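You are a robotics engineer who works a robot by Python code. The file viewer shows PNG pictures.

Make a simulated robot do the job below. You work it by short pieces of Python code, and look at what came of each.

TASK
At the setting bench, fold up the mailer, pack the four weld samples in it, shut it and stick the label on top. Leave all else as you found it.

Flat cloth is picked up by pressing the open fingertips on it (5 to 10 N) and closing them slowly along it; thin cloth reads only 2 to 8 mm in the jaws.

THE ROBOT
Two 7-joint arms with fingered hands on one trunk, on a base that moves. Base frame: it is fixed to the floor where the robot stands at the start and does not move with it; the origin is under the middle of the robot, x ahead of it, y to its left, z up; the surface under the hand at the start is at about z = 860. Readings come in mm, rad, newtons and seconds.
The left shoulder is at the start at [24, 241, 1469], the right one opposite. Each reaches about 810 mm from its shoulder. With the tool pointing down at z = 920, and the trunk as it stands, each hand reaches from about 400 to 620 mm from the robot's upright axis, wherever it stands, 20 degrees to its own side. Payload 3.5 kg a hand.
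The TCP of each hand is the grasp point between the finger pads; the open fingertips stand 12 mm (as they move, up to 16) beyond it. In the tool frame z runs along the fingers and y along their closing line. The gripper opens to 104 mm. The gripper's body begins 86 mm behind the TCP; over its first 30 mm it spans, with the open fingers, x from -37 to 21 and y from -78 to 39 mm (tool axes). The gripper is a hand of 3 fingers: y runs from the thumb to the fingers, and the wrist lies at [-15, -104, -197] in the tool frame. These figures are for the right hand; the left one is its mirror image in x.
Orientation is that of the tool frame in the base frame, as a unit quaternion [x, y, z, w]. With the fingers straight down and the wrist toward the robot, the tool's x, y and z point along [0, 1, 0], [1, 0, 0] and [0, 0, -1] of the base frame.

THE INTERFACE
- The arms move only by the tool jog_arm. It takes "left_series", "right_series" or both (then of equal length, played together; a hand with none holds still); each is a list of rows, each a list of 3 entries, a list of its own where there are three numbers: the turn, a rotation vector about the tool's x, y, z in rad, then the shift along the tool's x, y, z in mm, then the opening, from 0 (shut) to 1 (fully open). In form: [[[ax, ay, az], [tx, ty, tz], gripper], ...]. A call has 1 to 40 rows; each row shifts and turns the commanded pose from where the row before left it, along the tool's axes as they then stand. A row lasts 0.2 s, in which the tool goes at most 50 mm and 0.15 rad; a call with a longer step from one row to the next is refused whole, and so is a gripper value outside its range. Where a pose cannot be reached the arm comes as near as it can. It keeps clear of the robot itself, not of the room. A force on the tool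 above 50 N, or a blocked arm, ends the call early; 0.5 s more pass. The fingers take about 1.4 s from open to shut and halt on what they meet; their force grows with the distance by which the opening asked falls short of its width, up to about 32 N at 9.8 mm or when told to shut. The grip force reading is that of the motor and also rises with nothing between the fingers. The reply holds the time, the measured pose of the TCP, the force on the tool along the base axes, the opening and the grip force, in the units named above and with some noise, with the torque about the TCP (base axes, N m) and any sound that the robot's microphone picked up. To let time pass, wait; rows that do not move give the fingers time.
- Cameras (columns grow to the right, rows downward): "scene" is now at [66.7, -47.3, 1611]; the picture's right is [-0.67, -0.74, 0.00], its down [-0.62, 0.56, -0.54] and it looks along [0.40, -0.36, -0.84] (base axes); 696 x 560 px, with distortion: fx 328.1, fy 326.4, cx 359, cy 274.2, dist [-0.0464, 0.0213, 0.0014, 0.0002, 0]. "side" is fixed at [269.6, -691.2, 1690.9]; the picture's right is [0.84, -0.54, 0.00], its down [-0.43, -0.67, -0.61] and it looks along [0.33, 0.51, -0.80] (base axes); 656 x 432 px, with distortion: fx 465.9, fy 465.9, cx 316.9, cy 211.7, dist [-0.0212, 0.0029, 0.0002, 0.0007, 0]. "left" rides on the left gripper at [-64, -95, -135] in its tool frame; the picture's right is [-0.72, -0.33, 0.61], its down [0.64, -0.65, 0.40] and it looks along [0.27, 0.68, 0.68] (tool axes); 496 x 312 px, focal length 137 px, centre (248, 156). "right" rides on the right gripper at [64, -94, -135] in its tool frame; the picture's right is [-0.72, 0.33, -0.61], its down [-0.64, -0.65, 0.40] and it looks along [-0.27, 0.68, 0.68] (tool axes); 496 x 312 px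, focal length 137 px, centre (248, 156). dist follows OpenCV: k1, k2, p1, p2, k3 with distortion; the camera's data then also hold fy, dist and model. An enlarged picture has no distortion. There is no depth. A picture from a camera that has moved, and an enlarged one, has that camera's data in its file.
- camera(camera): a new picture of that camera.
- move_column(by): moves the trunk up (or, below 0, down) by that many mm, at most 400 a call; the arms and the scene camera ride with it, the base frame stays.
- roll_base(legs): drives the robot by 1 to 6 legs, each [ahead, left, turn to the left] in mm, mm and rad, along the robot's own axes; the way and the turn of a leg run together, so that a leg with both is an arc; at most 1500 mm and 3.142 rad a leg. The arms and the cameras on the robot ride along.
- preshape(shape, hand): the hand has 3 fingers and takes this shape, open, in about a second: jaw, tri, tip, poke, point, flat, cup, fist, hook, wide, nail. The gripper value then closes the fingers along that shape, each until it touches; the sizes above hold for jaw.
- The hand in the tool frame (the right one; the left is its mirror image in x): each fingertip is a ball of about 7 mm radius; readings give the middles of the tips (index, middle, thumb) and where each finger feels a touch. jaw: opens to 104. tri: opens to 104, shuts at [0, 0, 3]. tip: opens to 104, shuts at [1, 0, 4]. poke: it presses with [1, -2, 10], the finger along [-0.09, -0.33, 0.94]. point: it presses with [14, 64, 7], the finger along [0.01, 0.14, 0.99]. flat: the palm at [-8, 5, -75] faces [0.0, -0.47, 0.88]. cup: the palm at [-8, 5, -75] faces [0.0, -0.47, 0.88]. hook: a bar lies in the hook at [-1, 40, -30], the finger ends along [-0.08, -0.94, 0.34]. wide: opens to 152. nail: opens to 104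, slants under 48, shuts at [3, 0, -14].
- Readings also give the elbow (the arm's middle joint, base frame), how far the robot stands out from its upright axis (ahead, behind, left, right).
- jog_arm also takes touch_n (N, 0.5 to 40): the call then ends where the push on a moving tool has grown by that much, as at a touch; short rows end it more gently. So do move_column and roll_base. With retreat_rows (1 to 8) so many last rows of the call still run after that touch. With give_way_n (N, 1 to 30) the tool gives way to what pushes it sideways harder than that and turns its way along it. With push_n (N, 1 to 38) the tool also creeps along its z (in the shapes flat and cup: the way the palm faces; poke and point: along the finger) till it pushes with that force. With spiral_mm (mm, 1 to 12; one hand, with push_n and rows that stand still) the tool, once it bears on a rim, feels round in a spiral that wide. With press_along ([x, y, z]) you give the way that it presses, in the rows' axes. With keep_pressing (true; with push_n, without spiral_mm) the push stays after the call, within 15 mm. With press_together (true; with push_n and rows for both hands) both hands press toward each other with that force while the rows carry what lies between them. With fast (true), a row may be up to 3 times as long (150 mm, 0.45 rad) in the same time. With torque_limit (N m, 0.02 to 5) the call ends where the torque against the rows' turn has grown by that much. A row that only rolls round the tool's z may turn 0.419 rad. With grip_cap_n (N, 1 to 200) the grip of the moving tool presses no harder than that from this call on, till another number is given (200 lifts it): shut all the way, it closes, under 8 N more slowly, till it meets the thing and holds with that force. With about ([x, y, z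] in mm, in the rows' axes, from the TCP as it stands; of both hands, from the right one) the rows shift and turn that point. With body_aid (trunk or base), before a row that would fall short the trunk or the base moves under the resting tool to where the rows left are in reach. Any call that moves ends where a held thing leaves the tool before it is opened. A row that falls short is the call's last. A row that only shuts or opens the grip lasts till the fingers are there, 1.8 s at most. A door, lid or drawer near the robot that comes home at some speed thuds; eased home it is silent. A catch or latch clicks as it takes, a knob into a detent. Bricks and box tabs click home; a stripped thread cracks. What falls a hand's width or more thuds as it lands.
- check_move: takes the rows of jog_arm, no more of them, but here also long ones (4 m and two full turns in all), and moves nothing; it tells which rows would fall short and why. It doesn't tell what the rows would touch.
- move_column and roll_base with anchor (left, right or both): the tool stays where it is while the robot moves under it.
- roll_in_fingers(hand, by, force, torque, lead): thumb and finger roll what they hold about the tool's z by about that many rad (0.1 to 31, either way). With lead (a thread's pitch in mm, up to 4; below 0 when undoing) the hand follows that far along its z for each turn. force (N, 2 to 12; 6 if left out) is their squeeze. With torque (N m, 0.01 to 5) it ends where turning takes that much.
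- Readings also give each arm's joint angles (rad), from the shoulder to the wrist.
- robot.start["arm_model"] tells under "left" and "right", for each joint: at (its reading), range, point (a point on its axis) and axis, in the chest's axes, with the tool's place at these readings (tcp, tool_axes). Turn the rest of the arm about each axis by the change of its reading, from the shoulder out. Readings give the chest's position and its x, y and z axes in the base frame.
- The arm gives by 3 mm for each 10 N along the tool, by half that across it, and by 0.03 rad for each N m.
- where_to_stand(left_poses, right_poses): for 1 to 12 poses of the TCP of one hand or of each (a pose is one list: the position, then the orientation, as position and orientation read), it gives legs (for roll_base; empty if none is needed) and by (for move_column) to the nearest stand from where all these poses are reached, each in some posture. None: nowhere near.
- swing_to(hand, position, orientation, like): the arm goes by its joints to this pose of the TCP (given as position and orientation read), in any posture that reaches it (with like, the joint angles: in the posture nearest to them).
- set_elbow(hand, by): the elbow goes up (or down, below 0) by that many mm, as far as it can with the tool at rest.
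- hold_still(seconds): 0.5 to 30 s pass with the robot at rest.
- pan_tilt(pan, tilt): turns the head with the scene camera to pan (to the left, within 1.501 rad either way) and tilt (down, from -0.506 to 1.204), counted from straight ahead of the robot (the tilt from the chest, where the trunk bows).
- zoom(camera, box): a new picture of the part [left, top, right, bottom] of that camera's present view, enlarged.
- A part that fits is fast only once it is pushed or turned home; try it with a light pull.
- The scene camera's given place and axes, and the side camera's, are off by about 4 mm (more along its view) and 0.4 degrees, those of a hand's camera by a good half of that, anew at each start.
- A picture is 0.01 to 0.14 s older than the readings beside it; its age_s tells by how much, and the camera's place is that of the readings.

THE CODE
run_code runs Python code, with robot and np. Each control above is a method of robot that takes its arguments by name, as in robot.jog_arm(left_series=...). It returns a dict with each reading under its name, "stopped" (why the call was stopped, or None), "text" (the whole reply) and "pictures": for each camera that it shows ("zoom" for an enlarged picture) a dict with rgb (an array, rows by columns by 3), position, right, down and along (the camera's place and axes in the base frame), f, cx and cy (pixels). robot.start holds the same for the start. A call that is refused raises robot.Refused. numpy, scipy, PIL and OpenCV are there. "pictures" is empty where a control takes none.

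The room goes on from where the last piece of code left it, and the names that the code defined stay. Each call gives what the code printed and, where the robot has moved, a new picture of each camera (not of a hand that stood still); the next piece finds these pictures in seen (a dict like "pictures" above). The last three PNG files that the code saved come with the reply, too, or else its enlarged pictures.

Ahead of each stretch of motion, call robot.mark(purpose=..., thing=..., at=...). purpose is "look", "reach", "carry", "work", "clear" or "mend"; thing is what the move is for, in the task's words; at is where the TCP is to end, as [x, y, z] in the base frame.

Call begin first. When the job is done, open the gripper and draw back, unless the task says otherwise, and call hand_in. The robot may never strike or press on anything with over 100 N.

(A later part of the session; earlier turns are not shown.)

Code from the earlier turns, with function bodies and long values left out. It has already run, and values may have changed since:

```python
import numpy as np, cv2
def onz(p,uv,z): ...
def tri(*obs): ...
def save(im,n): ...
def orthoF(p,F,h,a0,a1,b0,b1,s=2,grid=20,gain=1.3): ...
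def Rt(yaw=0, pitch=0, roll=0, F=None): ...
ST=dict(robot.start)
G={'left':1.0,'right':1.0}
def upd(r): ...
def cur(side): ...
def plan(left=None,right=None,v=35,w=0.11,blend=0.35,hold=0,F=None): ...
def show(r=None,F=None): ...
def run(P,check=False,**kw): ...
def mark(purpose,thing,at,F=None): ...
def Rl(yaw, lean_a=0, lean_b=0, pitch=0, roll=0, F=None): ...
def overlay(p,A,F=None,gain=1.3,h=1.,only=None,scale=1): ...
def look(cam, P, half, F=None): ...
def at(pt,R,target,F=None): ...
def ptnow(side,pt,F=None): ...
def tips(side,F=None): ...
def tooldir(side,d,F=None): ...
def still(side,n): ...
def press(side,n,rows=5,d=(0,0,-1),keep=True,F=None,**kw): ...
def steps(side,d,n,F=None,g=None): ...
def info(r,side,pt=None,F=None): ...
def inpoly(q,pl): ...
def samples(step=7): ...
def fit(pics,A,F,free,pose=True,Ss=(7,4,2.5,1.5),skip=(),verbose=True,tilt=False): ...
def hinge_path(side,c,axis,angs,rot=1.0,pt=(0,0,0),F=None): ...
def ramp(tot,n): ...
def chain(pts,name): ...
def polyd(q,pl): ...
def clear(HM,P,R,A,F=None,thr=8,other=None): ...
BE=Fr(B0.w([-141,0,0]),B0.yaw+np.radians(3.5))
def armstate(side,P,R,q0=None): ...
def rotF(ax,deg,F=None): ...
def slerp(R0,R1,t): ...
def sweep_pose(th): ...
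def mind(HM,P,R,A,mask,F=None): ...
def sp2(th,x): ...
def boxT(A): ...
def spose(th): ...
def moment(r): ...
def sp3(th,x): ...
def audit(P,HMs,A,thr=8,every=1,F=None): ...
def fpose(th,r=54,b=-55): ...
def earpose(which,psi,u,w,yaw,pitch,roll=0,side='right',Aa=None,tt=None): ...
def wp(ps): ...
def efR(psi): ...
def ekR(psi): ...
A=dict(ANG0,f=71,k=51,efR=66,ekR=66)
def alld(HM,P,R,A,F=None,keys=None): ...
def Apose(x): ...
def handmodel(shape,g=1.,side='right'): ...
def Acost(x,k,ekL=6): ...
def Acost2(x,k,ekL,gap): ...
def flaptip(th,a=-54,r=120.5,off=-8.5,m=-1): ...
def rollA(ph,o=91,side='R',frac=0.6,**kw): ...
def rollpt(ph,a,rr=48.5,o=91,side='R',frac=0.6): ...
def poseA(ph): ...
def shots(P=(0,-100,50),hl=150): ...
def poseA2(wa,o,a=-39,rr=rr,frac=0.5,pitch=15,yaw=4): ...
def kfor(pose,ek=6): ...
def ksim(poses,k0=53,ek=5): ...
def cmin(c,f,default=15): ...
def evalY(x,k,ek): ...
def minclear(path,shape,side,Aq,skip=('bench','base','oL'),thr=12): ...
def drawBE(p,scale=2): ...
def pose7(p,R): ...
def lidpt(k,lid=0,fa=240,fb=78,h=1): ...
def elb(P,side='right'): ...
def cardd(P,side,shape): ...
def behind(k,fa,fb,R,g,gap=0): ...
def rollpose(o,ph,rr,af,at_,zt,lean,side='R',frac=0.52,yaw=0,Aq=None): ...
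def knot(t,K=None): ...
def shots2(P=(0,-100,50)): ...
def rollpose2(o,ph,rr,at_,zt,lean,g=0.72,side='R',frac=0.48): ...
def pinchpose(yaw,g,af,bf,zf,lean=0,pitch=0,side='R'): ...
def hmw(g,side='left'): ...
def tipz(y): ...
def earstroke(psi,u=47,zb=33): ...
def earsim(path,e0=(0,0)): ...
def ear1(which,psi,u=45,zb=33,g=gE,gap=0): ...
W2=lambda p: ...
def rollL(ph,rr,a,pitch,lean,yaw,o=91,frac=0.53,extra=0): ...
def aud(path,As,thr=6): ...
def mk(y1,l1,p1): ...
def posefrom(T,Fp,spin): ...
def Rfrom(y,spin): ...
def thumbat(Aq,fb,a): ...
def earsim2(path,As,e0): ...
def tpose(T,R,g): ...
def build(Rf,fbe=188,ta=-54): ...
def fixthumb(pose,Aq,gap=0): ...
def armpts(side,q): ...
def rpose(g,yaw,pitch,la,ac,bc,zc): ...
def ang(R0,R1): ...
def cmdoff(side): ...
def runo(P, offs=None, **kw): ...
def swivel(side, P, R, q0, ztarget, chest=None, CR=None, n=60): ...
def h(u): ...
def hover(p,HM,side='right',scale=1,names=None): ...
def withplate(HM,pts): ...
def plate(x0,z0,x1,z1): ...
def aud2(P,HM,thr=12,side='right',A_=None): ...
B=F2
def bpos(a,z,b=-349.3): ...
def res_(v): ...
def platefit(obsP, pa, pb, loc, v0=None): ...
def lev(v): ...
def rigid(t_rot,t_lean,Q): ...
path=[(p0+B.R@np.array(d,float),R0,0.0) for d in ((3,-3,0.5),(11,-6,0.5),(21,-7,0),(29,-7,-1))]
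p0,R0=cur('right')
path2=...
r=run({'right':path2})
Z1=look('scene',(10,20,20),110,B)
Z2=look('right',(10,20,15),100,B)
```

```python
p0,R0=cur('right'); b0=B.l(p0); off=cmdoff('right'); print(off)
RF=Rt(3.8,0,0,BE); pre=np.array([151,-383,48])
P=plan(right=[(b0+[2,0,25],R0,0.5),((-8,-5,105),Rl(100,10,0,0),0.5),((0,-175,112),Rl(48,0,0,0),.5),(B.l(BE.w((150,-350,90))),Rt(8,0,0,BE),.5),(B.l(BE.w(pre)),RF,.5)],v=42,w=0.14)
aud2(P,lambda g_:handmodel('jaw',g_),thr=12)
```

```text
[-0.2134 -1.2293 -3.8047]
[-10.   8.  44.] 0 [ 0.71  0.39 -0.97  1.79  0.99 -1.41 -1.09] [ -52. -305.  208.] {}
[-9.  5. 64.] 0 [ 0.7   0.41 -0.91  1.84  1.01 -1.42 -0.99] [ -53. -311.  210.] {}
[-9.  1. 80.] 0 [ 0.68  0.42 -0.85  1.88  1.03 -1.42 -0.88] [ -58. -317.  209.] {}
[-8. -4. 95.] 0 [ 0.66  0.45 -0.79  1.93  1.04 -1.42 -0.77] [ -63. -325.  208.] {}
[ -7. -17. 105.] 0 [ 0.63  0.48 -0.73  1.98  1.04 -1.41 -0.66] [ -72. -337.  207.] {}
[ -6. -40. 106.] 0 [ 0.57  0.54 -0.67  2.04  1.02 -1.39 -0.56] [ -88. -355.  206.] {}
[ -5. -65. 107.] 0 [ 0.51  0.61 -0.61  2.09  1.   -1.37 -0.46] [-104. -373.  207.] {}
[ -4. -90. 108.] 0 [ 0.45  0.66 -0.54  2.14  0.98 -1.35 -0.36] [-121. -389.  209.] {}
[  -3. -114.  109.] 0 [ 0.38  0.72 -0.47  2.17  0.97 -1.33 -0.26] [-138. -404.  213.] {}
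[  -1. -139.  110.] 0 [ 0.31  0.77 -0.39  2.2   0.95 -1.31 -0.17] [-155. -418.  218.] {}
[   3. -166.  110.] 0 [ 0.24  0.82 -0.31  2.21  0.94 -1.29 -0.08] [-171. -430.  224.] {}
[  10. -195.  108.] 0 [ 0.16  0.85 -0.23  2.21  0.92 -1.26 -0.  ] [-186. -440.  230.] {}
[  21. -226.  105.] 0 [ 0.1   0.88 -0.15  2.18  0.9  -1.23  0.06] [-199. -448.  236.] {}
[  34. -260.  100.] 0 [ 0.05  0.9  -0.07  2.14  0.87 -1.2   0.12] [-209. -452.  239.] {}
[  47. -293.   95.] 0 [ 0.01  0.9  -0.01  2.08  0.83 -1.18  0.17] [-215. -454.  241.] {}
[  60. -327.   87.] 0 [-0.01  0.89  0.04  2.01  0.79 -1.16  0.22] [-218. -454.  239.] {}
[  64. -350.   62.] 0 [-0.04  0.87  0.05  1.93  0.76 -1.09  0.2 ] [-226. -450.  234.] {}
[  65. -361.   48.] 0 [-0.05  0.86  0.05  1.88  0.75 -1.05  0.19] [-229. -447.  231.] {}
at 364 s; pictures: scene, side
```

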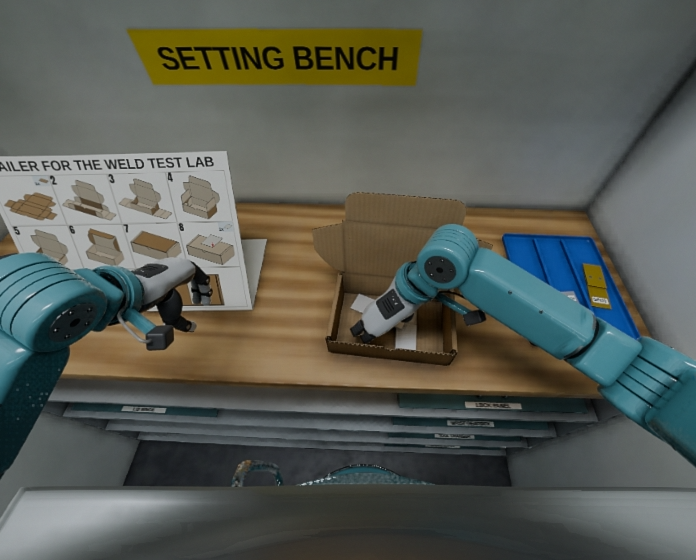

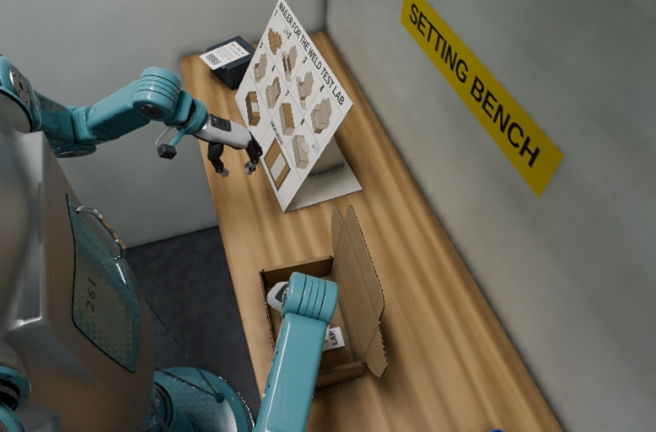

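```python
Rmid=Rl(75,4,0,0); pmid=np.array([-6,-50,108])
P1=plan(right=[(b0+[2,0,25],R0,0.5),((-8,-5,100),Rl(100,10,0,0),0.5),(pmid,Rmid,.5)],v=42,w=0.14)
q=ST['right_joint angles']
for p,R,g_ in P1['right']: q,e,el=armstate('right',p,R,q)
print(BE.l(B.w(el)).round(0),q.round(2))
seq=[(B.w((0,-175,112)),Rl(40,0,0,0)),(BE.w((150,-350,90)),Rt(8,0,0,BE)),(BE.w((151,-385,0)),RF),(B.w((0,-175,112)),Rl(0,0,0,0)),(B.w((0,-73,100)),Rl(0,0,5,0)),(B.w((0,-73,0)),Rl(0,0,5,0)),(B.w((0,-73,100)),Rl(0,0,5,0)),(BE.w((250,-459,0)),Rl(-9,0,8,F=BE)),(B.w((0,-175,112)),Rl(40,0,0,0)),(B.w((-35,25,0)),Rl(90))]
for zt in (200,185,175,165):
    q1,e,J=swivel('right',B.w(pmid),Rmid,q,zt); print('zt',zt,BE.l(J[3]).round(0),q1.round(2))
    pp_,RR_=B.w(pmid),Rmid; out=[]
    for p2,R2 in seq:
        mb=0
        for t in np.linspace(.1,1,10):
            q1,e,el=armstate('right',pp_+(p2-pp_)*t,slerp(RR_,R2,t),q1); mb=min(mb,BE.l(B.w(el))[1])
        pp_,RR_=p2,R2; out.append((round(mb),round(e),round(q1[5],2),round(q1[3],2)))
    print('    ',out)
```

```text
[-104. -359.  198.] [ 0.5   0.56 -0.61  2.1   0.93 -1.38 -0.32]
zt 200 [-104. -359.  198.] [ 0.5   0.56 -0.61  2.1   0.93 -1.38 -0.32]
     [(-425, 0, np.float64(-1.34), np.float64(2.28)), (-449, 0, np.float64(-1.19), np.float64(2.01)), (-448, 0, np.float64(-0.95), np.float64(1.75)), (-425, 0, np.float64(-1.73), np.float64(2.39)), (-337, 0, np.float64(-1.87), np.float64(2.21)), (-279, 0, np.float64(-1.53), np.float64(1.98)), (-278, 0, np.float64(-1.87), np.float64(2.21)), (-410, 0, np.float64(-0.92), np.float64(1.29)), (-443, 0, np.float64(-1.3), np.float64(2.28)), (-426, 0, np.float64(-1.19), np.float64(1.72))]
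zt 185 [-112. -344.  185.] [ 0.45  0.49 -0.53  2.1   0.89 -1.45 -0.37]
     [(-402, 0, np.float64(-1.43), np.float64(2.28)), (-424, 0, np.float64(-1.29), np.float64(2.01)), (-422, 0, np.float64(-1.03), np.float64(1.75)), (-399, 0, np.float64(-1.74), np.float64(2.39)), (-309, 0, np.float64(-1.84), np.float64(2.21)), (-260, 0, np.float64(-1.5), np.float64(1.98)), (-259, 0, np.float64(-1.84), np.float64(2.21)), (-395, 0, np.float64(-0.95), np.float64(1.29)), (-421, 0, np.float64(-1.38), np.float64(2.28)), (-406, 0, np.float64(-1.24), np.float64(1.72))]
zt 175 [-117. -332.  177.] [ 0.42  0.44 -0.48  2.1   0.87 -1.49 -0.41]
     [(-385, 0, np.float64(-1.48), np.float64(2.28)), (-406, 0, np.float64(-1.35), np.float64(2.01)), (-404, 0, np.float64(-1.08), np.float64(1.75)), (-382, 0, np.float64(-1.75), np.float64(2.39)), (-291, 0, np.float64(-1.83), np.float64(2.21)), (-247, 0, np.float64(-1.48), np.float64(1.98)), (-246, 0, np.float64(-1.83), np.float64(2.21)), (-385, 0, np.float64(-0.98), np.float64(1.29)), (-405, 0, np.float64(-1.44), np.float64(2.28)), (-391, 0, np.float64(-1.28), np.float64(1.72))]
zt 165 [-125. -312.  165.] [ 0.38  0.36 -0.41  2.1   0.83 -1.56 -0.47]
     [(-356, 0, np.float64(-1.56), np.float64(2.28)), (-379, 0, np.float64(-1.43), np.float64(2.01)), (-377, 0, np.float64(-1.15), np.float64(1.75)), (-355, 0, np.float64(-1.75), np.float64(2.39)), (-260, 0, np.float64(-1.79), np.float64(2.21)), (-224, 0, np.float64(-1.44), np.float64(1.98)), (-223, 0, np.float64(-1.79), np.float64(2.21)), (-369, 0, np.float64(-1.01), np.float64(1.29)), (-378, 0, np.float64(-1.53), np.float64(2.28)), (-364, 0, np.float64(-1.33), np.float64(1.72))]
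at 364 s; pictures: none, as the robot has not moved
```

```python
mark('clear','BUTT weld sample',pmid)
r=runo(P1,{'right':np.array([0,0,-3.5])}); show(r,BE)
dz=168-BE.l(ST['right_elbow'])[2]
mark('reach','FLANGE weld sample',(151,-385,0),BE)
r=upd(robot.set_elbow(hand='right',by=float(dz))); show(r,BE)
r=upd(robot.preshape(shape='nail',hand='right')); G['right']=1.0; print(ST['right_gripper_width'],ST['right_fingertips'])
Zs=look('side',B.l(cur('right')[0])+[0,0,20],90,B)
pre=np.array([151,-385,26])
P=plan(right=[((5,-175,108),Rl(42,0,0,0),.6),(B.l(BE.w((150,-360,80))),Rt(8,0,0,BE),.25),(B.l(BE.w(pre)),RF,.2)],v=42,w=0.14)
E=elb(P); print(E[:,1].min())
if E[:,1].min()>-415:
    r=run(P); show(r,BE); print(ST['right_fingertips'],tips('right',BE))
    Z1=look('scene',(151,-385,15),60,BE); save(Z1['rgb'],'a.png')
    Z2=look('right',(151,-385,12),55,BE); save(cv2.resize(Z2['rgb'],None,fx=2,fy=2,interpolation=cv2.INTER_CUBIC),'b.png')
    save(look('scene',(0,0,10),130,B)['rgb'],'c.png')
```

```text
left [ 63.7 291.4 135.3] F [ 0.3  0.3 -0.4] w 31.5 gf 0.0 elb [-235.  447.  190.] q [ 0.05  0.66 -0.09  2.48  0.49 -1.63  0.47]
right [107.7 -68.5 108.9] F [ 0.   0.2 -0.2] w 53.0 gf 0.1 elb [-103. -362.  203.] q [ 0.51  0.56 -0.61  2.09  0.94 -1.38 -0.32]
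left [ 63.7 291.5 135.3] F [ 0.5  0.  -0.2] w 31.5 gf 0.0 elb [-235.  447.  190.] q [ 0.05  0.66 -0.09  2.48  0.49 -1.63  0.47]
right [107.4 -68.1 108.6] F [ 0.2  0.8 -0.7] w 53.0 gf 0.1 elb [-120. -318.  170.] q [ 0.4   0.39 -0.43  2.09  0.85 -1.55 -0.46]
92.5 [[1.1, 58.5, 1.4], [-9.3, -3.2, -42.4], [0.4, -59.1, 2.7]]
-388.61866567985084
left [ 63.8 291.5 135.3] F [-0.6 -0.3 -0.3] w 31.5 gf 0.1 elb [-235.  447.  190.] q [ 0.05  0.66 -0.09  2.48  0.49 -1.63  0.47]
right [ 150.8 -384.4   27.7] F [ 0.1 -0.2 -0.2] w 24.0 gf 0.1 elb [-227. -378.  169.] q [-0.    0.52  0.26  1.83  0.62 -1.21 -0.12]
[[1.9, 18.6, -12.7], [-8.6, -3.6, -47.0], [2.9, -20.9, -14.8]] [[ 169.2 -381.1   40.4]
 [ 147.7 -392.7   74.8]
 [ 129.7 -382.7   42.5]]
at 372 s; pictures: scene, right, side, a.png, b.png, c.png
```

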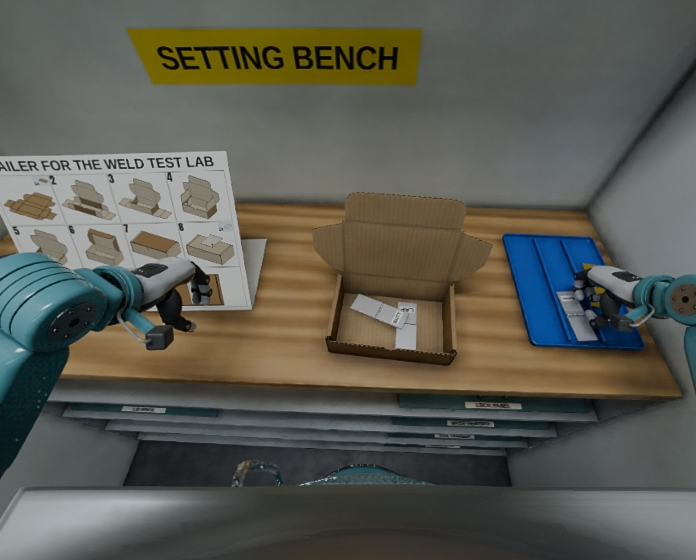

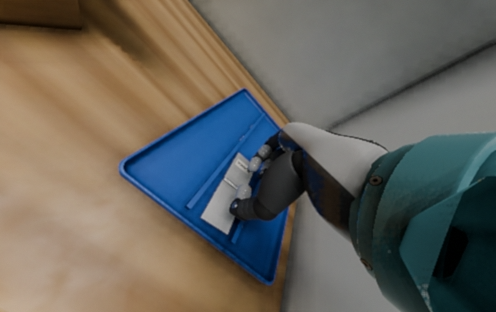

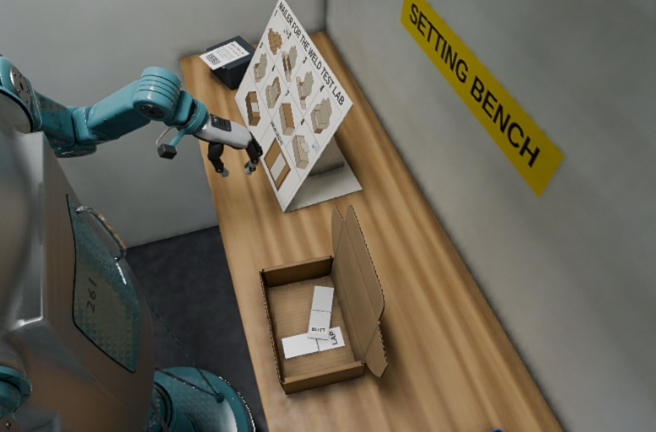

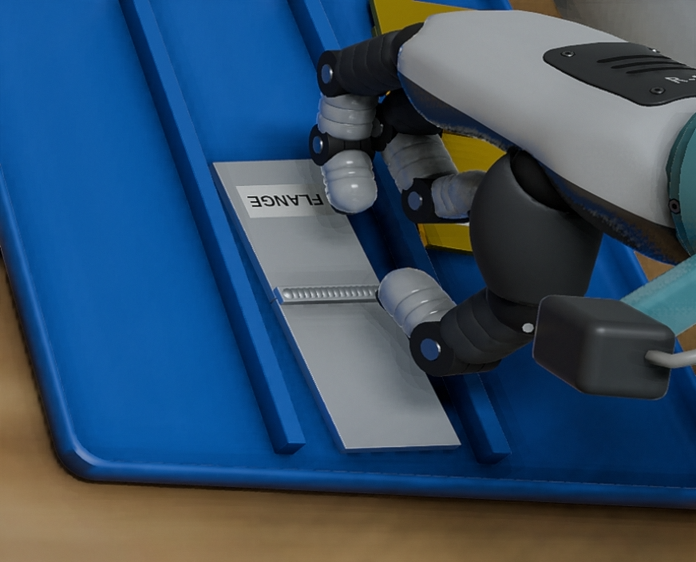

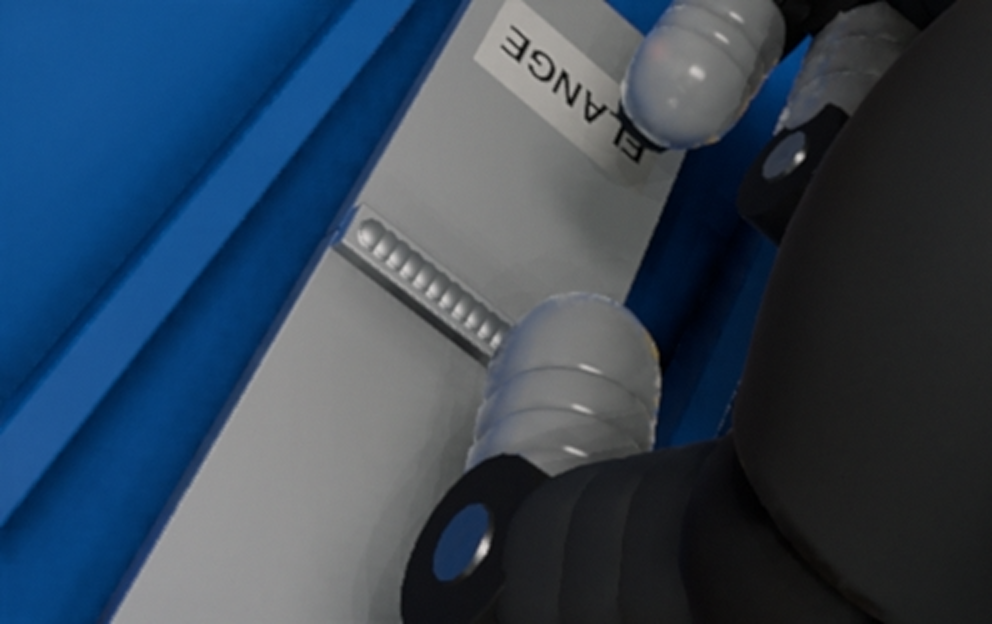

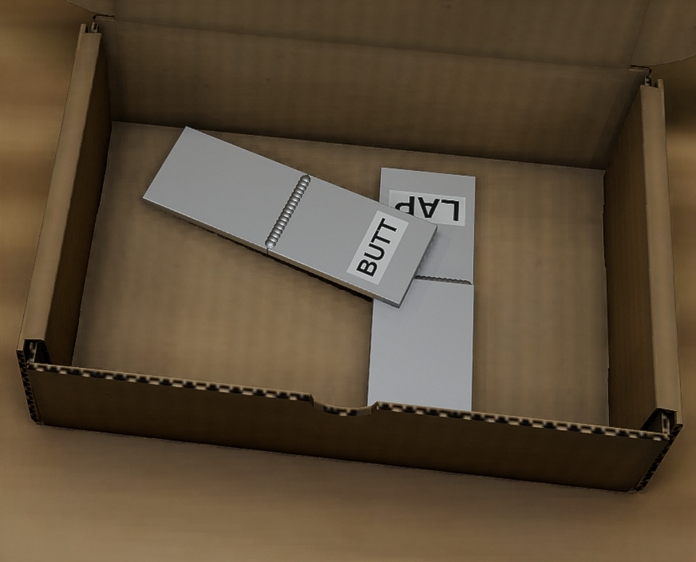

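```python
for n,obs in [('top lb',[(Z2,h((360,205))),(Z1,(278,286))]),('top lf',[(Z2,h((341,245))),(Z1,(281,302))]),('base lf',[(Z2,h((335,250))),(Z1,(276,307))]),('bead1',[(Z2,h((371,233))),(Z1,(288,294))]),('index ball',[(Z2,h((680,92))),(Z1,(352,188))]),('thumb ball',[(Z2,h((583,367))),(Z1,(404,295))])]:
    X,res=tri(*obs); print(n,BE.l(X).round(1),res)
for n,u in [('bl',(213,163)),('fl',(345,448)),('fr',(460,445))]: print(n,BE.l(onz(Z1,u,865.3)).round(1))
for u in [(470,2),(112,620),(686,153),(628,300)]: print(BE.l(onz(Z2,h(u),865.3)).round(1))
```

```text
top lb [ 150.5 -364.5   11. ] [0. 0.]
top lf [ 146.9 -366.2    7.3] [0.3 0.3]
base lf [ 147.7 -366.9    3.3] [0.8 0.8]
bead1 [ 148.3 -367.3   10.6] [0.5 0.5]
index ball [ 171.6 -380.9   39.7] [0.5 0.5]
thumb ball [ 133.1 -384.1   40. ] [1.3 1.3]
bl [ 203.6 -362.3    5.3]
fl [  94.4 -369.8    5.3]
fr [  96.6 -407.1    5.3]
[ 189.1 -362.7    5.3]
[ 101.  -368.8    5.3]
[ 196.6 -401.     5.3]
[ 170.6 -403.     5.3]
at 372 s; pictures: none, as the robot has not moved
```

```python
gp=np.array([151.1,-387.3,4.5])
P=plan(right=[(gp,RF,0.155)],v=10,F=BE); r=run(P); print(tips('right',BE))
r=press('right',3,rows=4,keep=False,F=BE); info(r,'right',F=BE)
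G['right']=0.0
r=upd(robot.jog_arm(right_series=still('right',4),push_n=3,grip_cap_n=5)); show(r,BE); info(r,'right',F=BE)
Z1=look('scene',(151,-385,10),50,BE); save(Z1['rgb'],'a.png')
Z2=look('right',(151,-385,8),45,BE); save(cv2.resize(Z2['rgb'],None,fx=2,fy=2,interpolation=cv2.INTER_CUBIC),'b.png')
```

```text
[[ 167.  -385.2   18. ]
 [ 148.2 -397.5   50.5]
 [ 134.9 -386.6   19.2]]
   left_mean force: [-0.04, -0.26, -0.14]
   right_mean force: [-0.1, -0.17, 0.35]
   right_touch: [[6.4, 15.0, -7.2], -, -]
left [ 63.6 291.5 135.3] F [ 0.6 -0.   0.2] w 31.5 gf 0.0 elb [-235.  447.  190.] q [ 0.05  0.66 -0.09  2.48  0.49 -1.63  0.47]
right [ 151.4 -388.7    1.5] F [ 0.1 -0.4  0.6] w 16.6 gf 0.1 elb [-228. -369.  168.] q [-0.01  0.51  0.24  1.75  0.62 -1.13 -0.17]
right tips [[167.0, -385.4, 16.1], [148.2, -397.6, 48.5], [134.9, -386.7, 17.1]] touch [[6.4, 15.0, -7.2], None, None] meanF [-0.05 -0.19  0.35] 
   left_mean force: [0.21, -0.03, 0.18]
   right_mean force: [0.17, -0.18, 3.15]
   right_touch: [[0.5, 1.2, -8.6], -, [-0.4, -5.9, -8.8]]
left [ 63.4 291.6 135.4] F [-0.9 -0.5 -1.2] w 31.5 gf 0.0 elb [-235.  447.  190.] q [ 0.05  0.66 -0.09  2.48  0.49 -1.63  0.47]
right [ 150.2 -386.8    1.2] F [-1.1 -0.5  3.4] w 2.7 gf 5.1 elb [-228. -370.  168.] q [-0.01  0.51  0.24  1.75  0.62 -1.13 -0.17]
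right tips [[154.3, -382.4, 14.9], [146.9, -395.2, 52.8], [138.3, -384.2, 15.8]] touch [[0.5, 1.2, -8.6], None, [-0.4, -5.9, -8.8]] meanF [ 0.21 -0.13  3.15]
at 375 s; pictures: scene, right, side, a.png, b.png
```

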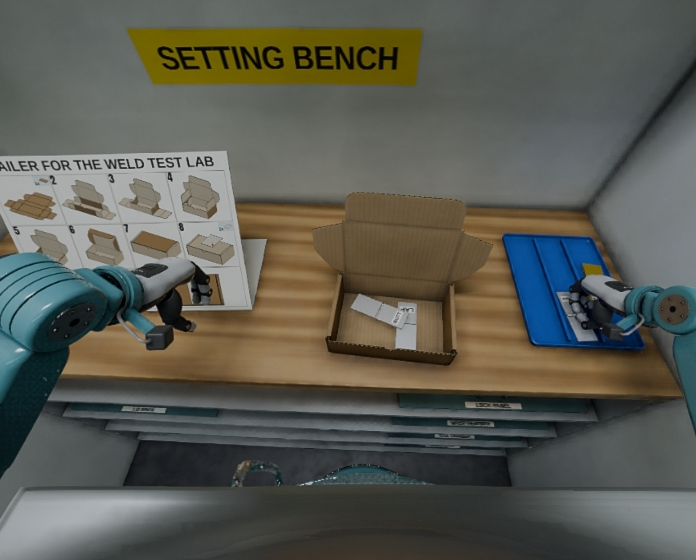

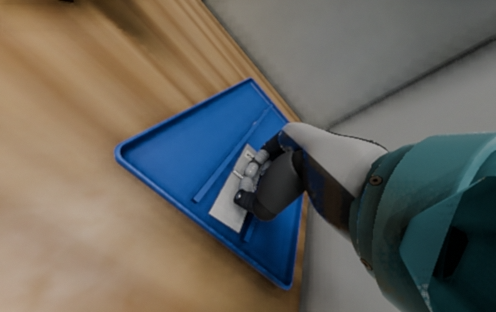

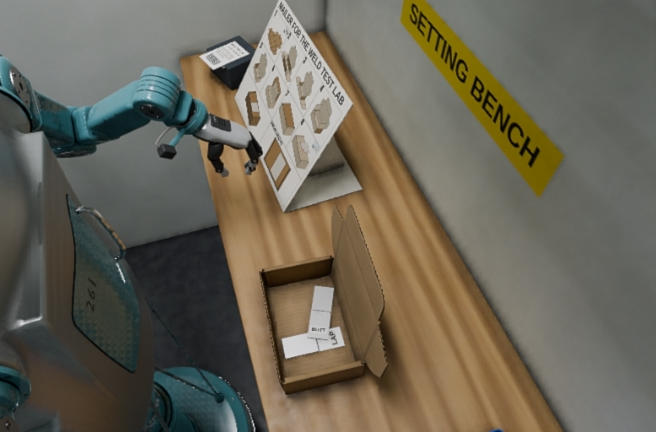

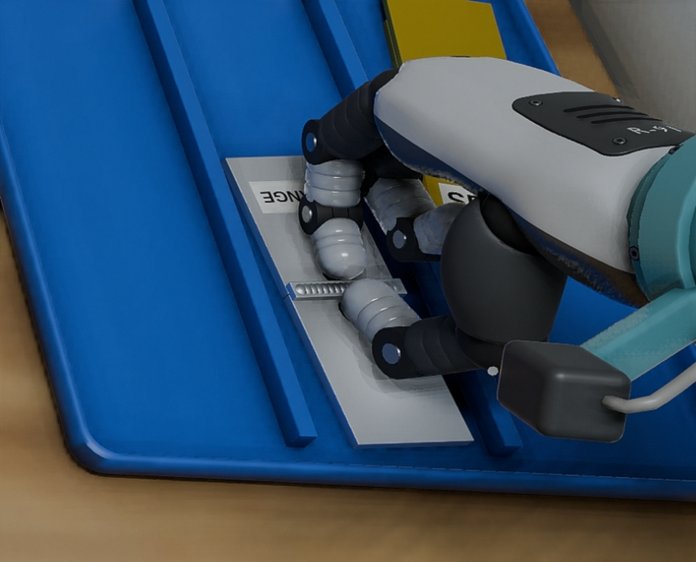

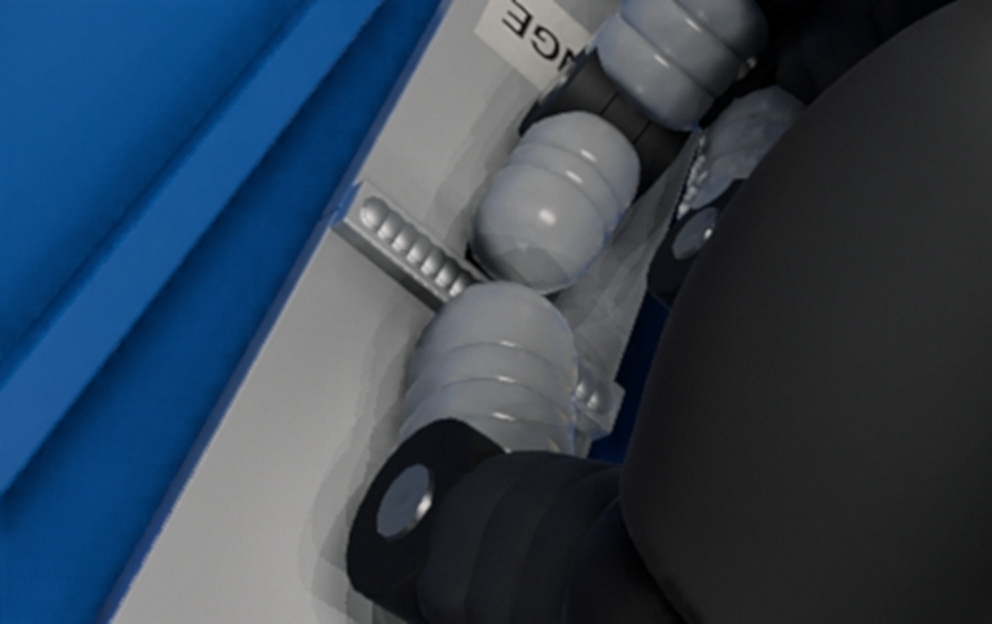

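```python
p0,R0=cur('right')
mark('carry','FLANGE weld sample',(0,-73,0))
r=run({'right':[(p0+[0,0,z],R0,0.0) for z in (5,13,21,29)]}); show(r,BE); info(r,'right',F=BE)
Z1=look('scene',(151,-385,25),65,BE); save(Z1['rgb'],'a.png')
Z2=look('right',(151,-385,30),60,BE); save(cv2.resize(Z2['rgb'],None,fx=2,fy=2,interpolation=cv2.INTER_CUBIC),'b.png')
```

```text
right_touch: [[0.1, -0.6, -9.2], -, [1.0, -6.8, -7.0]]
left [ 63.8 291.5 135.3] F [-0.  -0.2  1.1] w 31.5 gf 0.0 elb [-235.  447.  190.] q [ 0.05  0.66 -0.09  2.48  0.49 -1.63  0.47]
right [ 150.5 -386.8   27.4] F [ 0.3 -0.2 -0.4] w 1.0 gf 5.0 elb [-225. -380.  173.] q [-0.    0.54  0.26  1.83  0.64 -1.2  -0.12]
right tips [[154.6, -382.4, 41.1], [147.5, -395.6, 83.9], [139.7, -385.7, 42.4]] touch [[0.1, -0.6, -9.2], None, [1.0, -6.8, -7.0]] meanF None
at 377 s; pictures: scene, right, side, a.png, b.png
```

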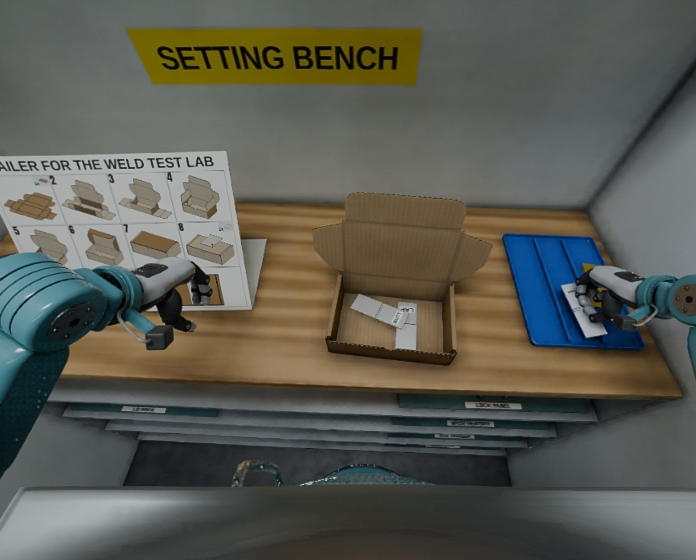

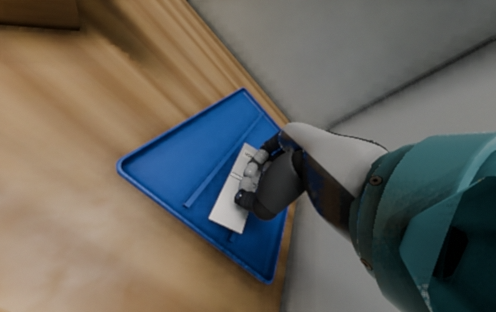

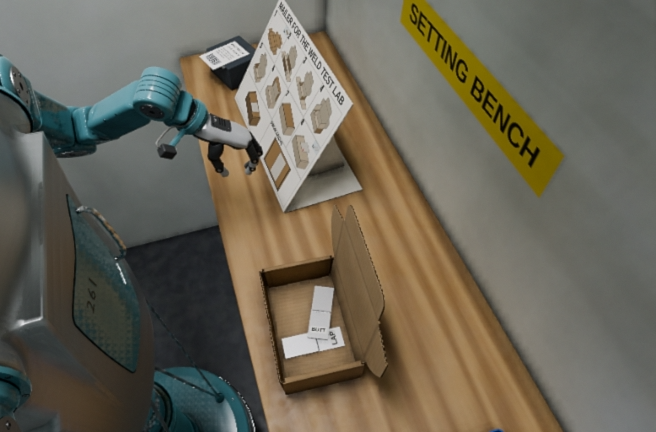

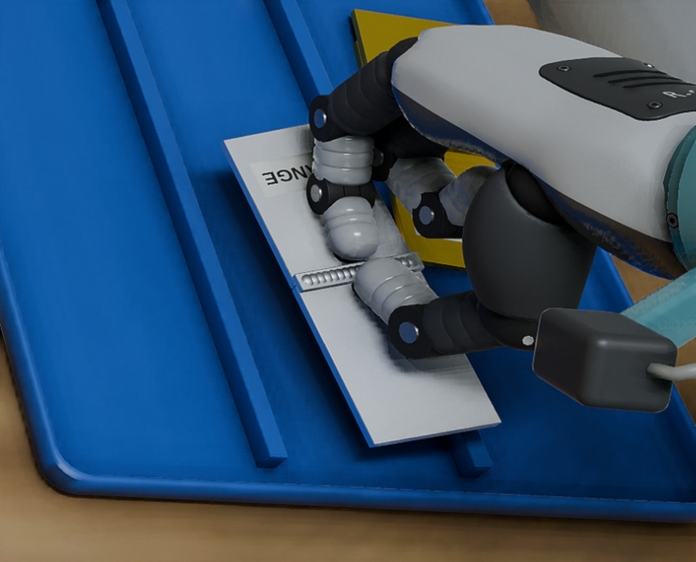

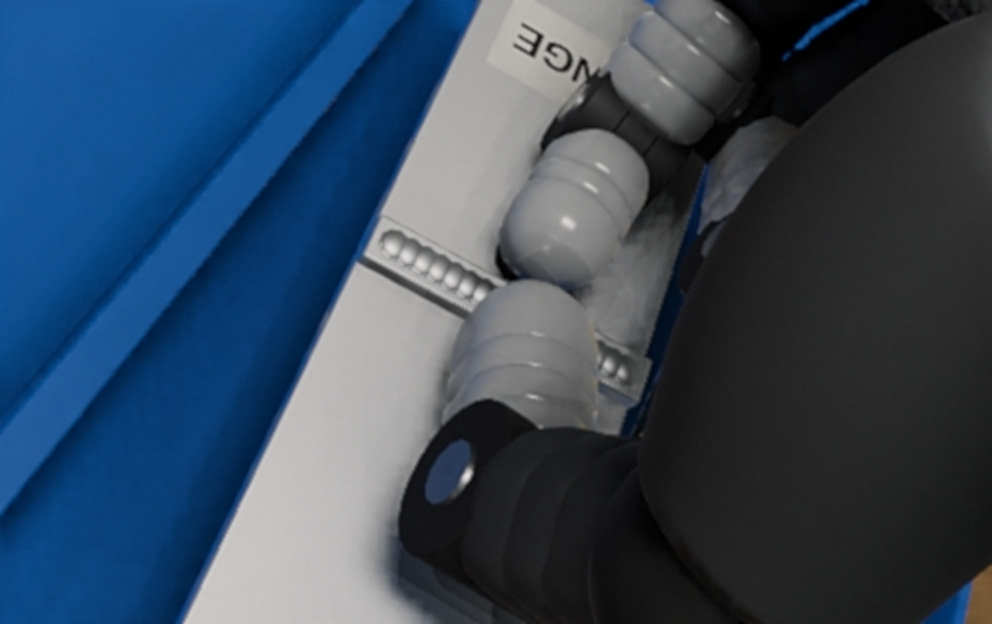

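```python
Rp=Rl(-2,0,3,0); pp=np.array([4,-72.5,-1.5]); p0,R0=cur('right')
P=plan(right=[(B.l(BE.w((135,-300,38))),slerp(R0,Rp,.3),0),((3,-190,80),slerp(R0,Rp,.7),0),((2,-78,92),Rp,0),(pp+[0,0,50],Rp,0),(pp+[0,0,10],Rp,0)],v=32,w=0.1)
HMp=withplate(handmodel('nail',.02),[(2+x,-3.5+y,-3+x*0.22) for x in(-19,0,19) for y in np.linspace(-55,55,5)])
cl=[min([(v,k) for k,v in clear(HMp,p,R,A,thr=20).items() if 'base' not in k and 'bench' not in k]+[(20,'')]) for p,R,g_ in P['right']]; print(cl)
if min(cl)[0]>2:
    r=run(P); show(r); info(r,'right')
    Z1=look('scene',(0,-40,20),110,B); save(Z1['rgb'],'a.png')
    Z3=look('side',(0,-40,20),100,B); save(Z3['rgb'],'c.png')
    Z2=look('right',(0,-70,10),80,B); save(cv2.resize(Z2['rgb'],None,fx=2,fy=2,interpolation=cv2.INTER_CUBIC),'b.png')
```

```text
[(20, ''), (20, ''), (20, ''), (20, ''), (20, ''), (20, ''), (20, ''), (20, ''), (16.7, 'PLATE/oR'), (18.0, 'PLATE/lid'), (16.3, 'PLATE/lid'), (7.5, 'PLATE/iR'), (7.9, 'PLATE/iR'), (7.9, 'PLATE/iR')]
   right_touch: [[0.9, 0.1, -7.8], -, [-0.7, -6.3, -7.3]]
left [-79.8 303.5 135.3] F [-0.1 -0.1 -0.1] w 31.5 gf 0.1 elb [-391.  433.  190.] q [ 0.05  0.66 -0.09  2.48  0.49 -1.63  0.47]
right [  3.5 -73.3  11.1] F [ 0.1  0.3 -0.4] w 0.0 gf 4.8 elb [-279. -276.  132.] q [ 0.17  0.23 -0.65  2.01 -0.25 -1.53  0.79]
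right tips [[8.8, -68.6, 24.2], [0.0, -79.2, 67.9], [-7.4, -69.0, 26.3]] touch [[0.9, 0.1, -7.8], None, [-0.7, -6.3, -7.3]] meanF None
at 380 s; pictures: scene, right, side, a.png, c.png, b.png
```

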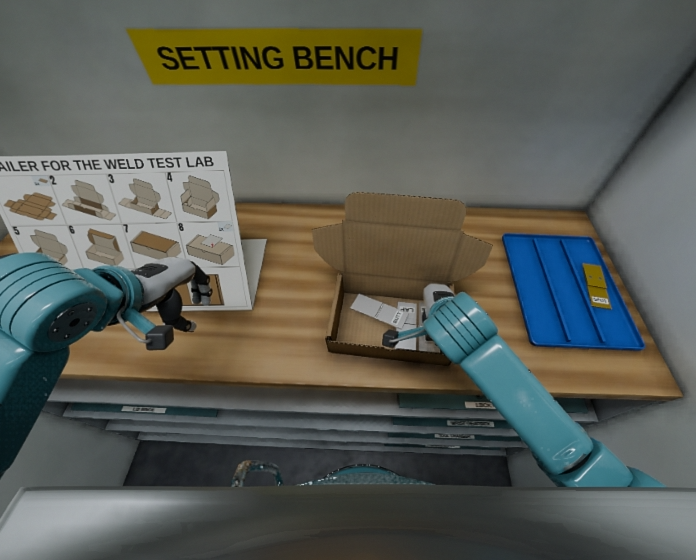

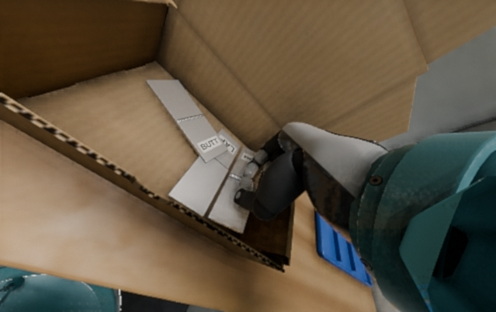

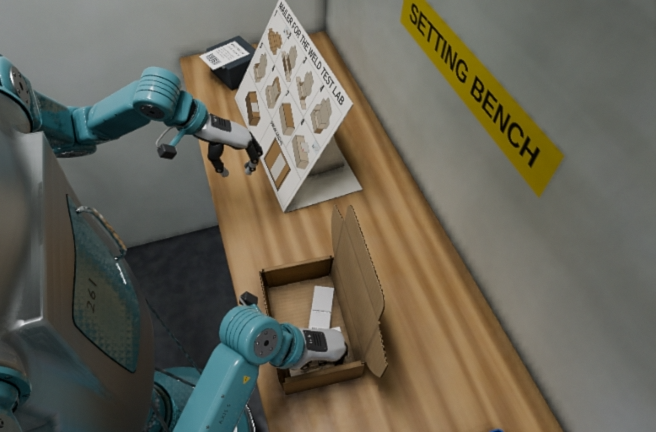

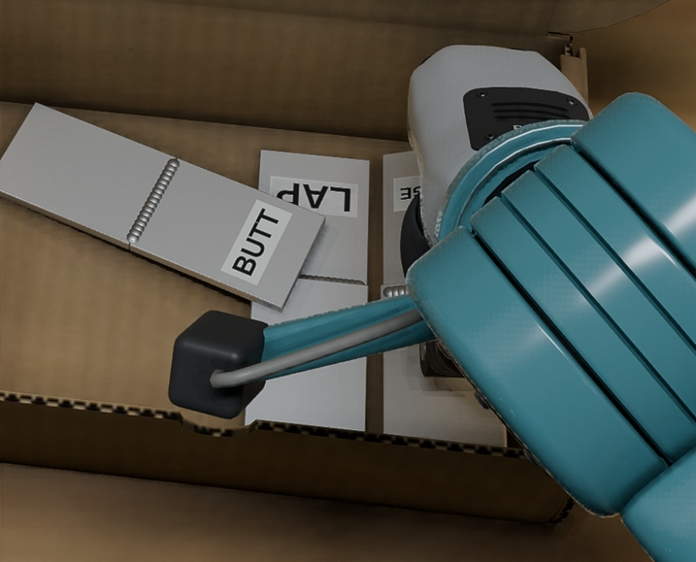

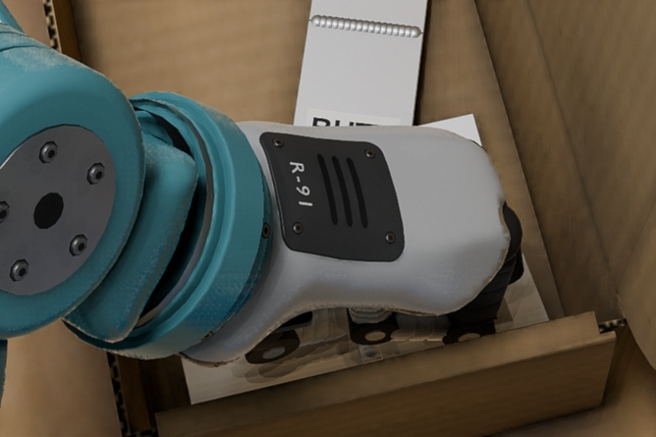

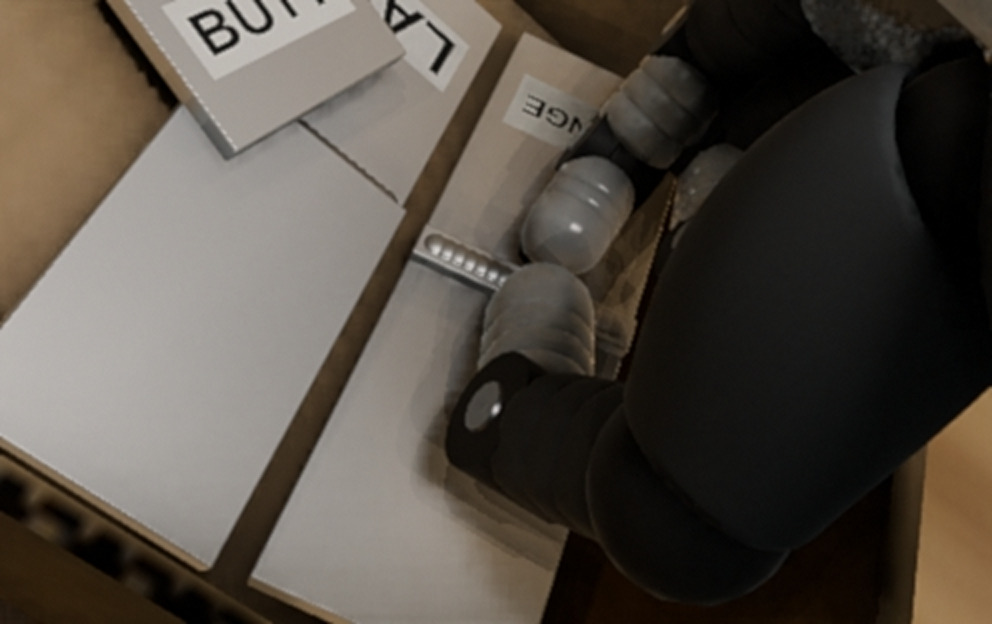

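```python
p0,R0=cur('right')
r=run({'right':[(p0+B.R@np.array([0,0.5,-z]),R0,0.0) for z in (4,7.5,10,12)]},touch_n=2); show(r)
mark('clear','FLANGE weld sample',(3,-72,90))
G['right']=0.16
r=upd(robot.jog_arm(right_series=still('right',1))); show(r); info(r,'right')
T6=look('scene',(225,-455,6),80,BE); save(T6['rgb'],'a.png')
save(orthoF(T6,BE,7,150,310,-510,-400,s=4,grid=10),'b.png')
Z2=look('right',(0,-70,10),80,B); save(cv2.resize(Z2['rgb'],None,fx=2,fy=2,interpolation=cv2.INTER_CUBIC),'c.png')
```

```text
STOPPED: stopped in row 4 (right hand): the force on the tool changed by as much as was asked; the commanded pose now lies on the row's line, as far along as the tool got
   right_touch: [[-0.7, 0.4, -8.0], -, [0.0, -6.4, -8.1]]
left [-80.  303.6 135.3] F [ 1.2 -0.4 -0.4] w 31.5 gf 0.1 elb [-391.  433.  190.] q [ 0.05  0.66 -0.09  2.48  0.49 -1.63  0.47]
right [  4.8 -72.8   2.1] F [-0.6 -0.1  0. ] w 0.2 gf 5.1 elb [-283. -277.  135.] q [ 0.16  0.23 -0.66  1.98 -0.26 -1.5   0.8 ]
   left_mean force: [0.08, 0.09, 0.05]
   right_mean force: [-0.09, -0.09, 0.22]
left [-79.9 303.6 135.3] F [ 0.  -0.4 -0.4] w 31.5 gf 0.1 elb [-391.  433.  190.] q [ 0.05  0.66 -0.09  2.48  0.49 -1.63  0.47]
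right [  2.4 -72.8   1.7] F [ 1.5 -0.2 -0.2] w 16.3 gf 0.1 elb [-286. -278.  136.] q [ 0.16  0.23 -0.66  1.98 -0.26 -1.5   0.8 ]
right tips [[17.1, -69.9, 14.3], [-1.6, -78.9, 51.3], [-14.2, -68.9, 16.4]] touch None meanF [-0.05 -0.12  0.22]
at 383 s; pictures: scene, right, side, a.png, b.png, c.png
```

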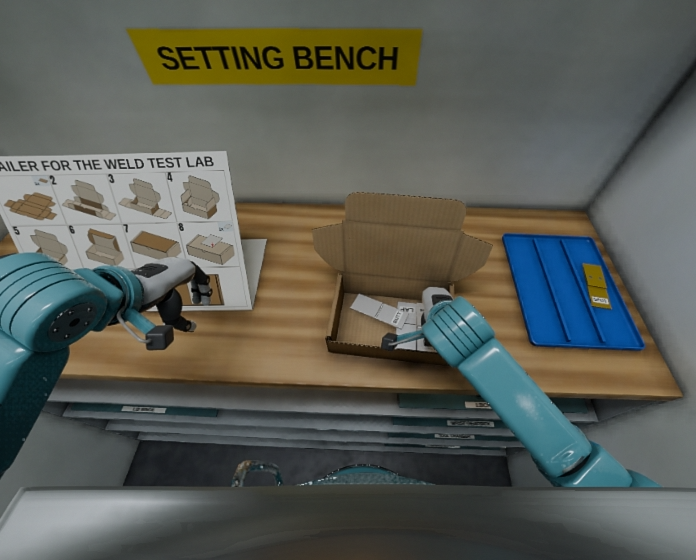

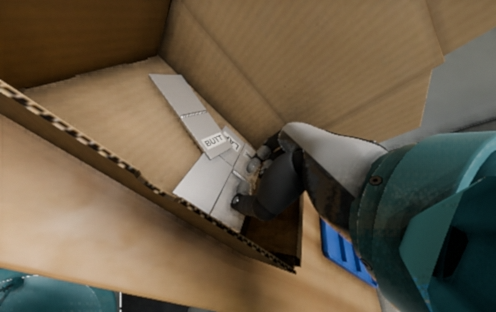

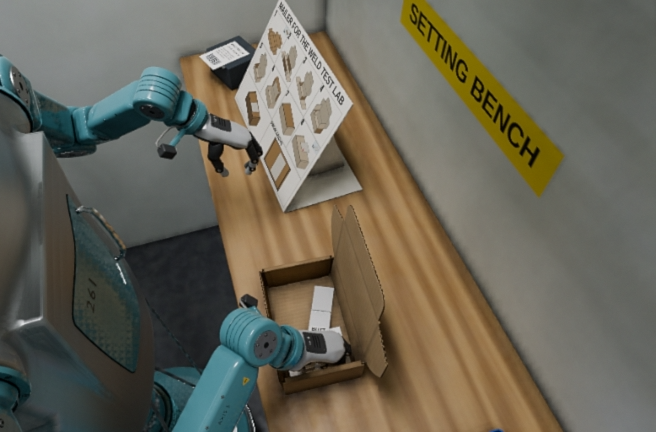

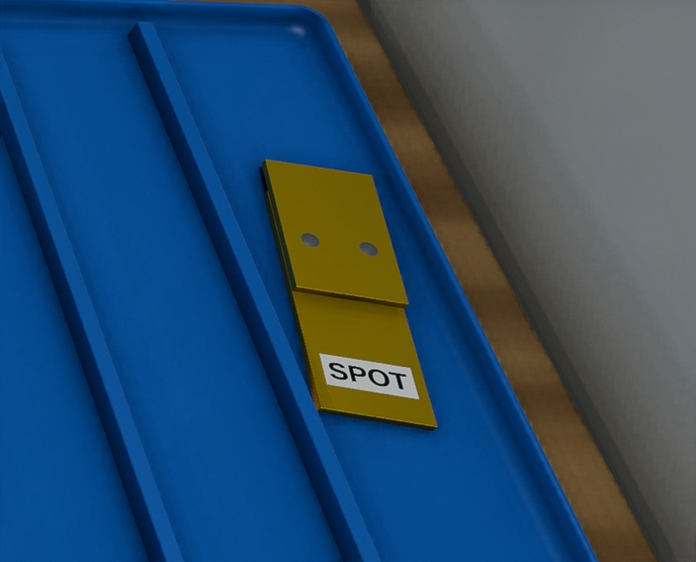

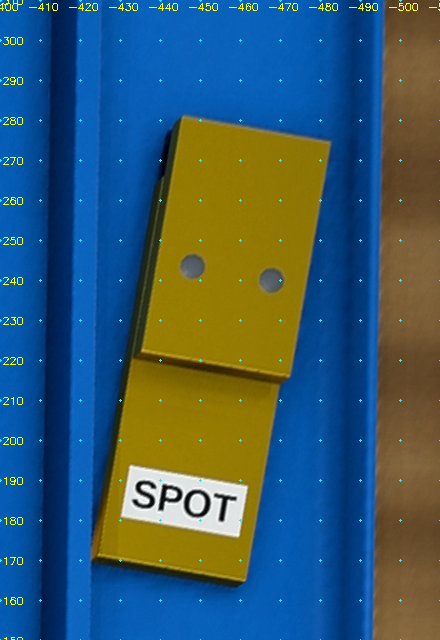

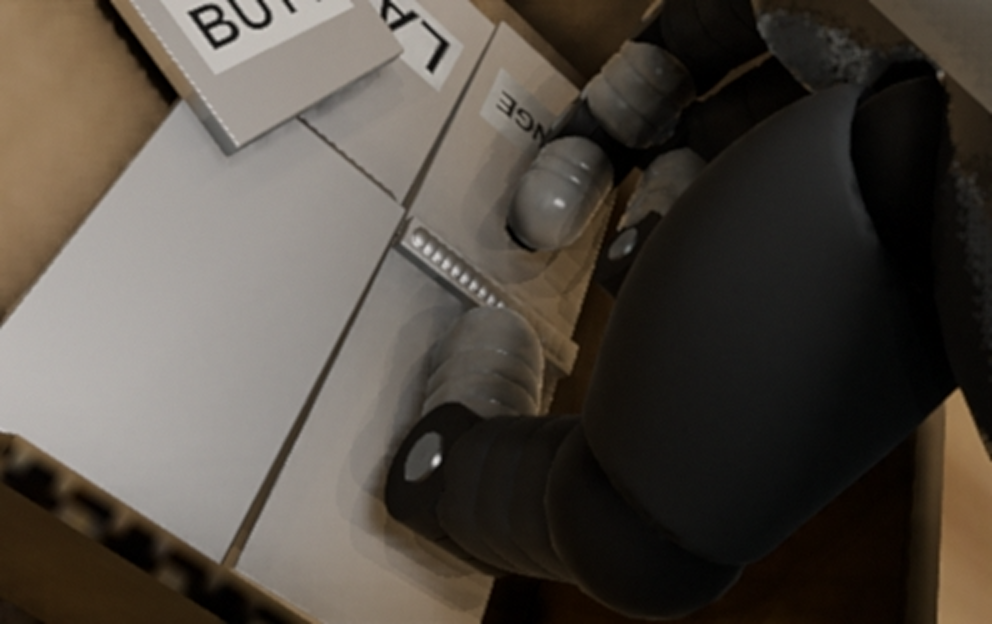

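```python
p0,R0=cur('right'); b0=B.l(p0)
P=plan(right=[(b0+[0,1,22],R0,0.2),((2,-72,70),R0,0.5),((0,-82,100),R0,0.58)],v=35)
aud2(P,lambda g_:handmodel('nail',g_),thr=8)
r=run(P,grip_cap_n=200); show(r); print(ST['right_fingertips'])
tp=B.l(cur('right')[0])
ZL=look('left',tp+[0,0,18],55,B); save(cv2.resize(ZL['rgb'],None,fx=2,fy=2,interpolation=cv2.INTER_CUBIC),'a.png')
Z2=look('right',tp+[0,0,12],50,B); save(cv2.resize(Z2['rgb'],None,fx=2,fy=2,interpolation=cv2.INTER_CUBIC),'b.png')
```

```text
[  2. -72.  16.] 0 [ 0.17  0.23 -0.65  2.03 -0.25 -1.55  0.78] [-186. -268.  135.] {}
[  2. -72.  40.] 0 [ 0.2   0.22 -0.65  2.09 -0.24 -1.63  0.75] [-179. -265.  136.] {}
[  2. -72.  60.] 0 [ 0.22  0.21 -0.64  2.13 -0.23 -1.7   0.73] [-171. -261.  137.] {}
[  1. -77.  86.] 0 [ 0.26  0.2  -0.62  2.2  -0.21 -1.79  0.69] [-161. -260.  140.] {}
[ -0. -82. 100.] 0 [ 0.27  0.2  -0.6   2.24 -0.2  -1.84  0.67] [-155. -260.  141.] {}
left [-79.9 303.6 135.3] F [-0.4  0.6 -0.4] w 31.5 gf 0.2 elb [-391.  433.  190.] q [ 0.05  0.66 -0.09  2.48  0.49 -1.63  0.47]
right [  1.  -82.2 100.2] F [ 0.1 -0.9 -0.1] w 58.8 gf 0.1 elb [-250. -262.  145.] q [ 0.26  0.19 -0.59  2.23 -0.2  -1.83  0.66]
[[0.1, 35.8, -5.2], [-8.9, -3.2, -47.9], [-0.4, -38.5, -6.1]]
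at 384 s; pictures: scene, right, side, a.png, b.png
```

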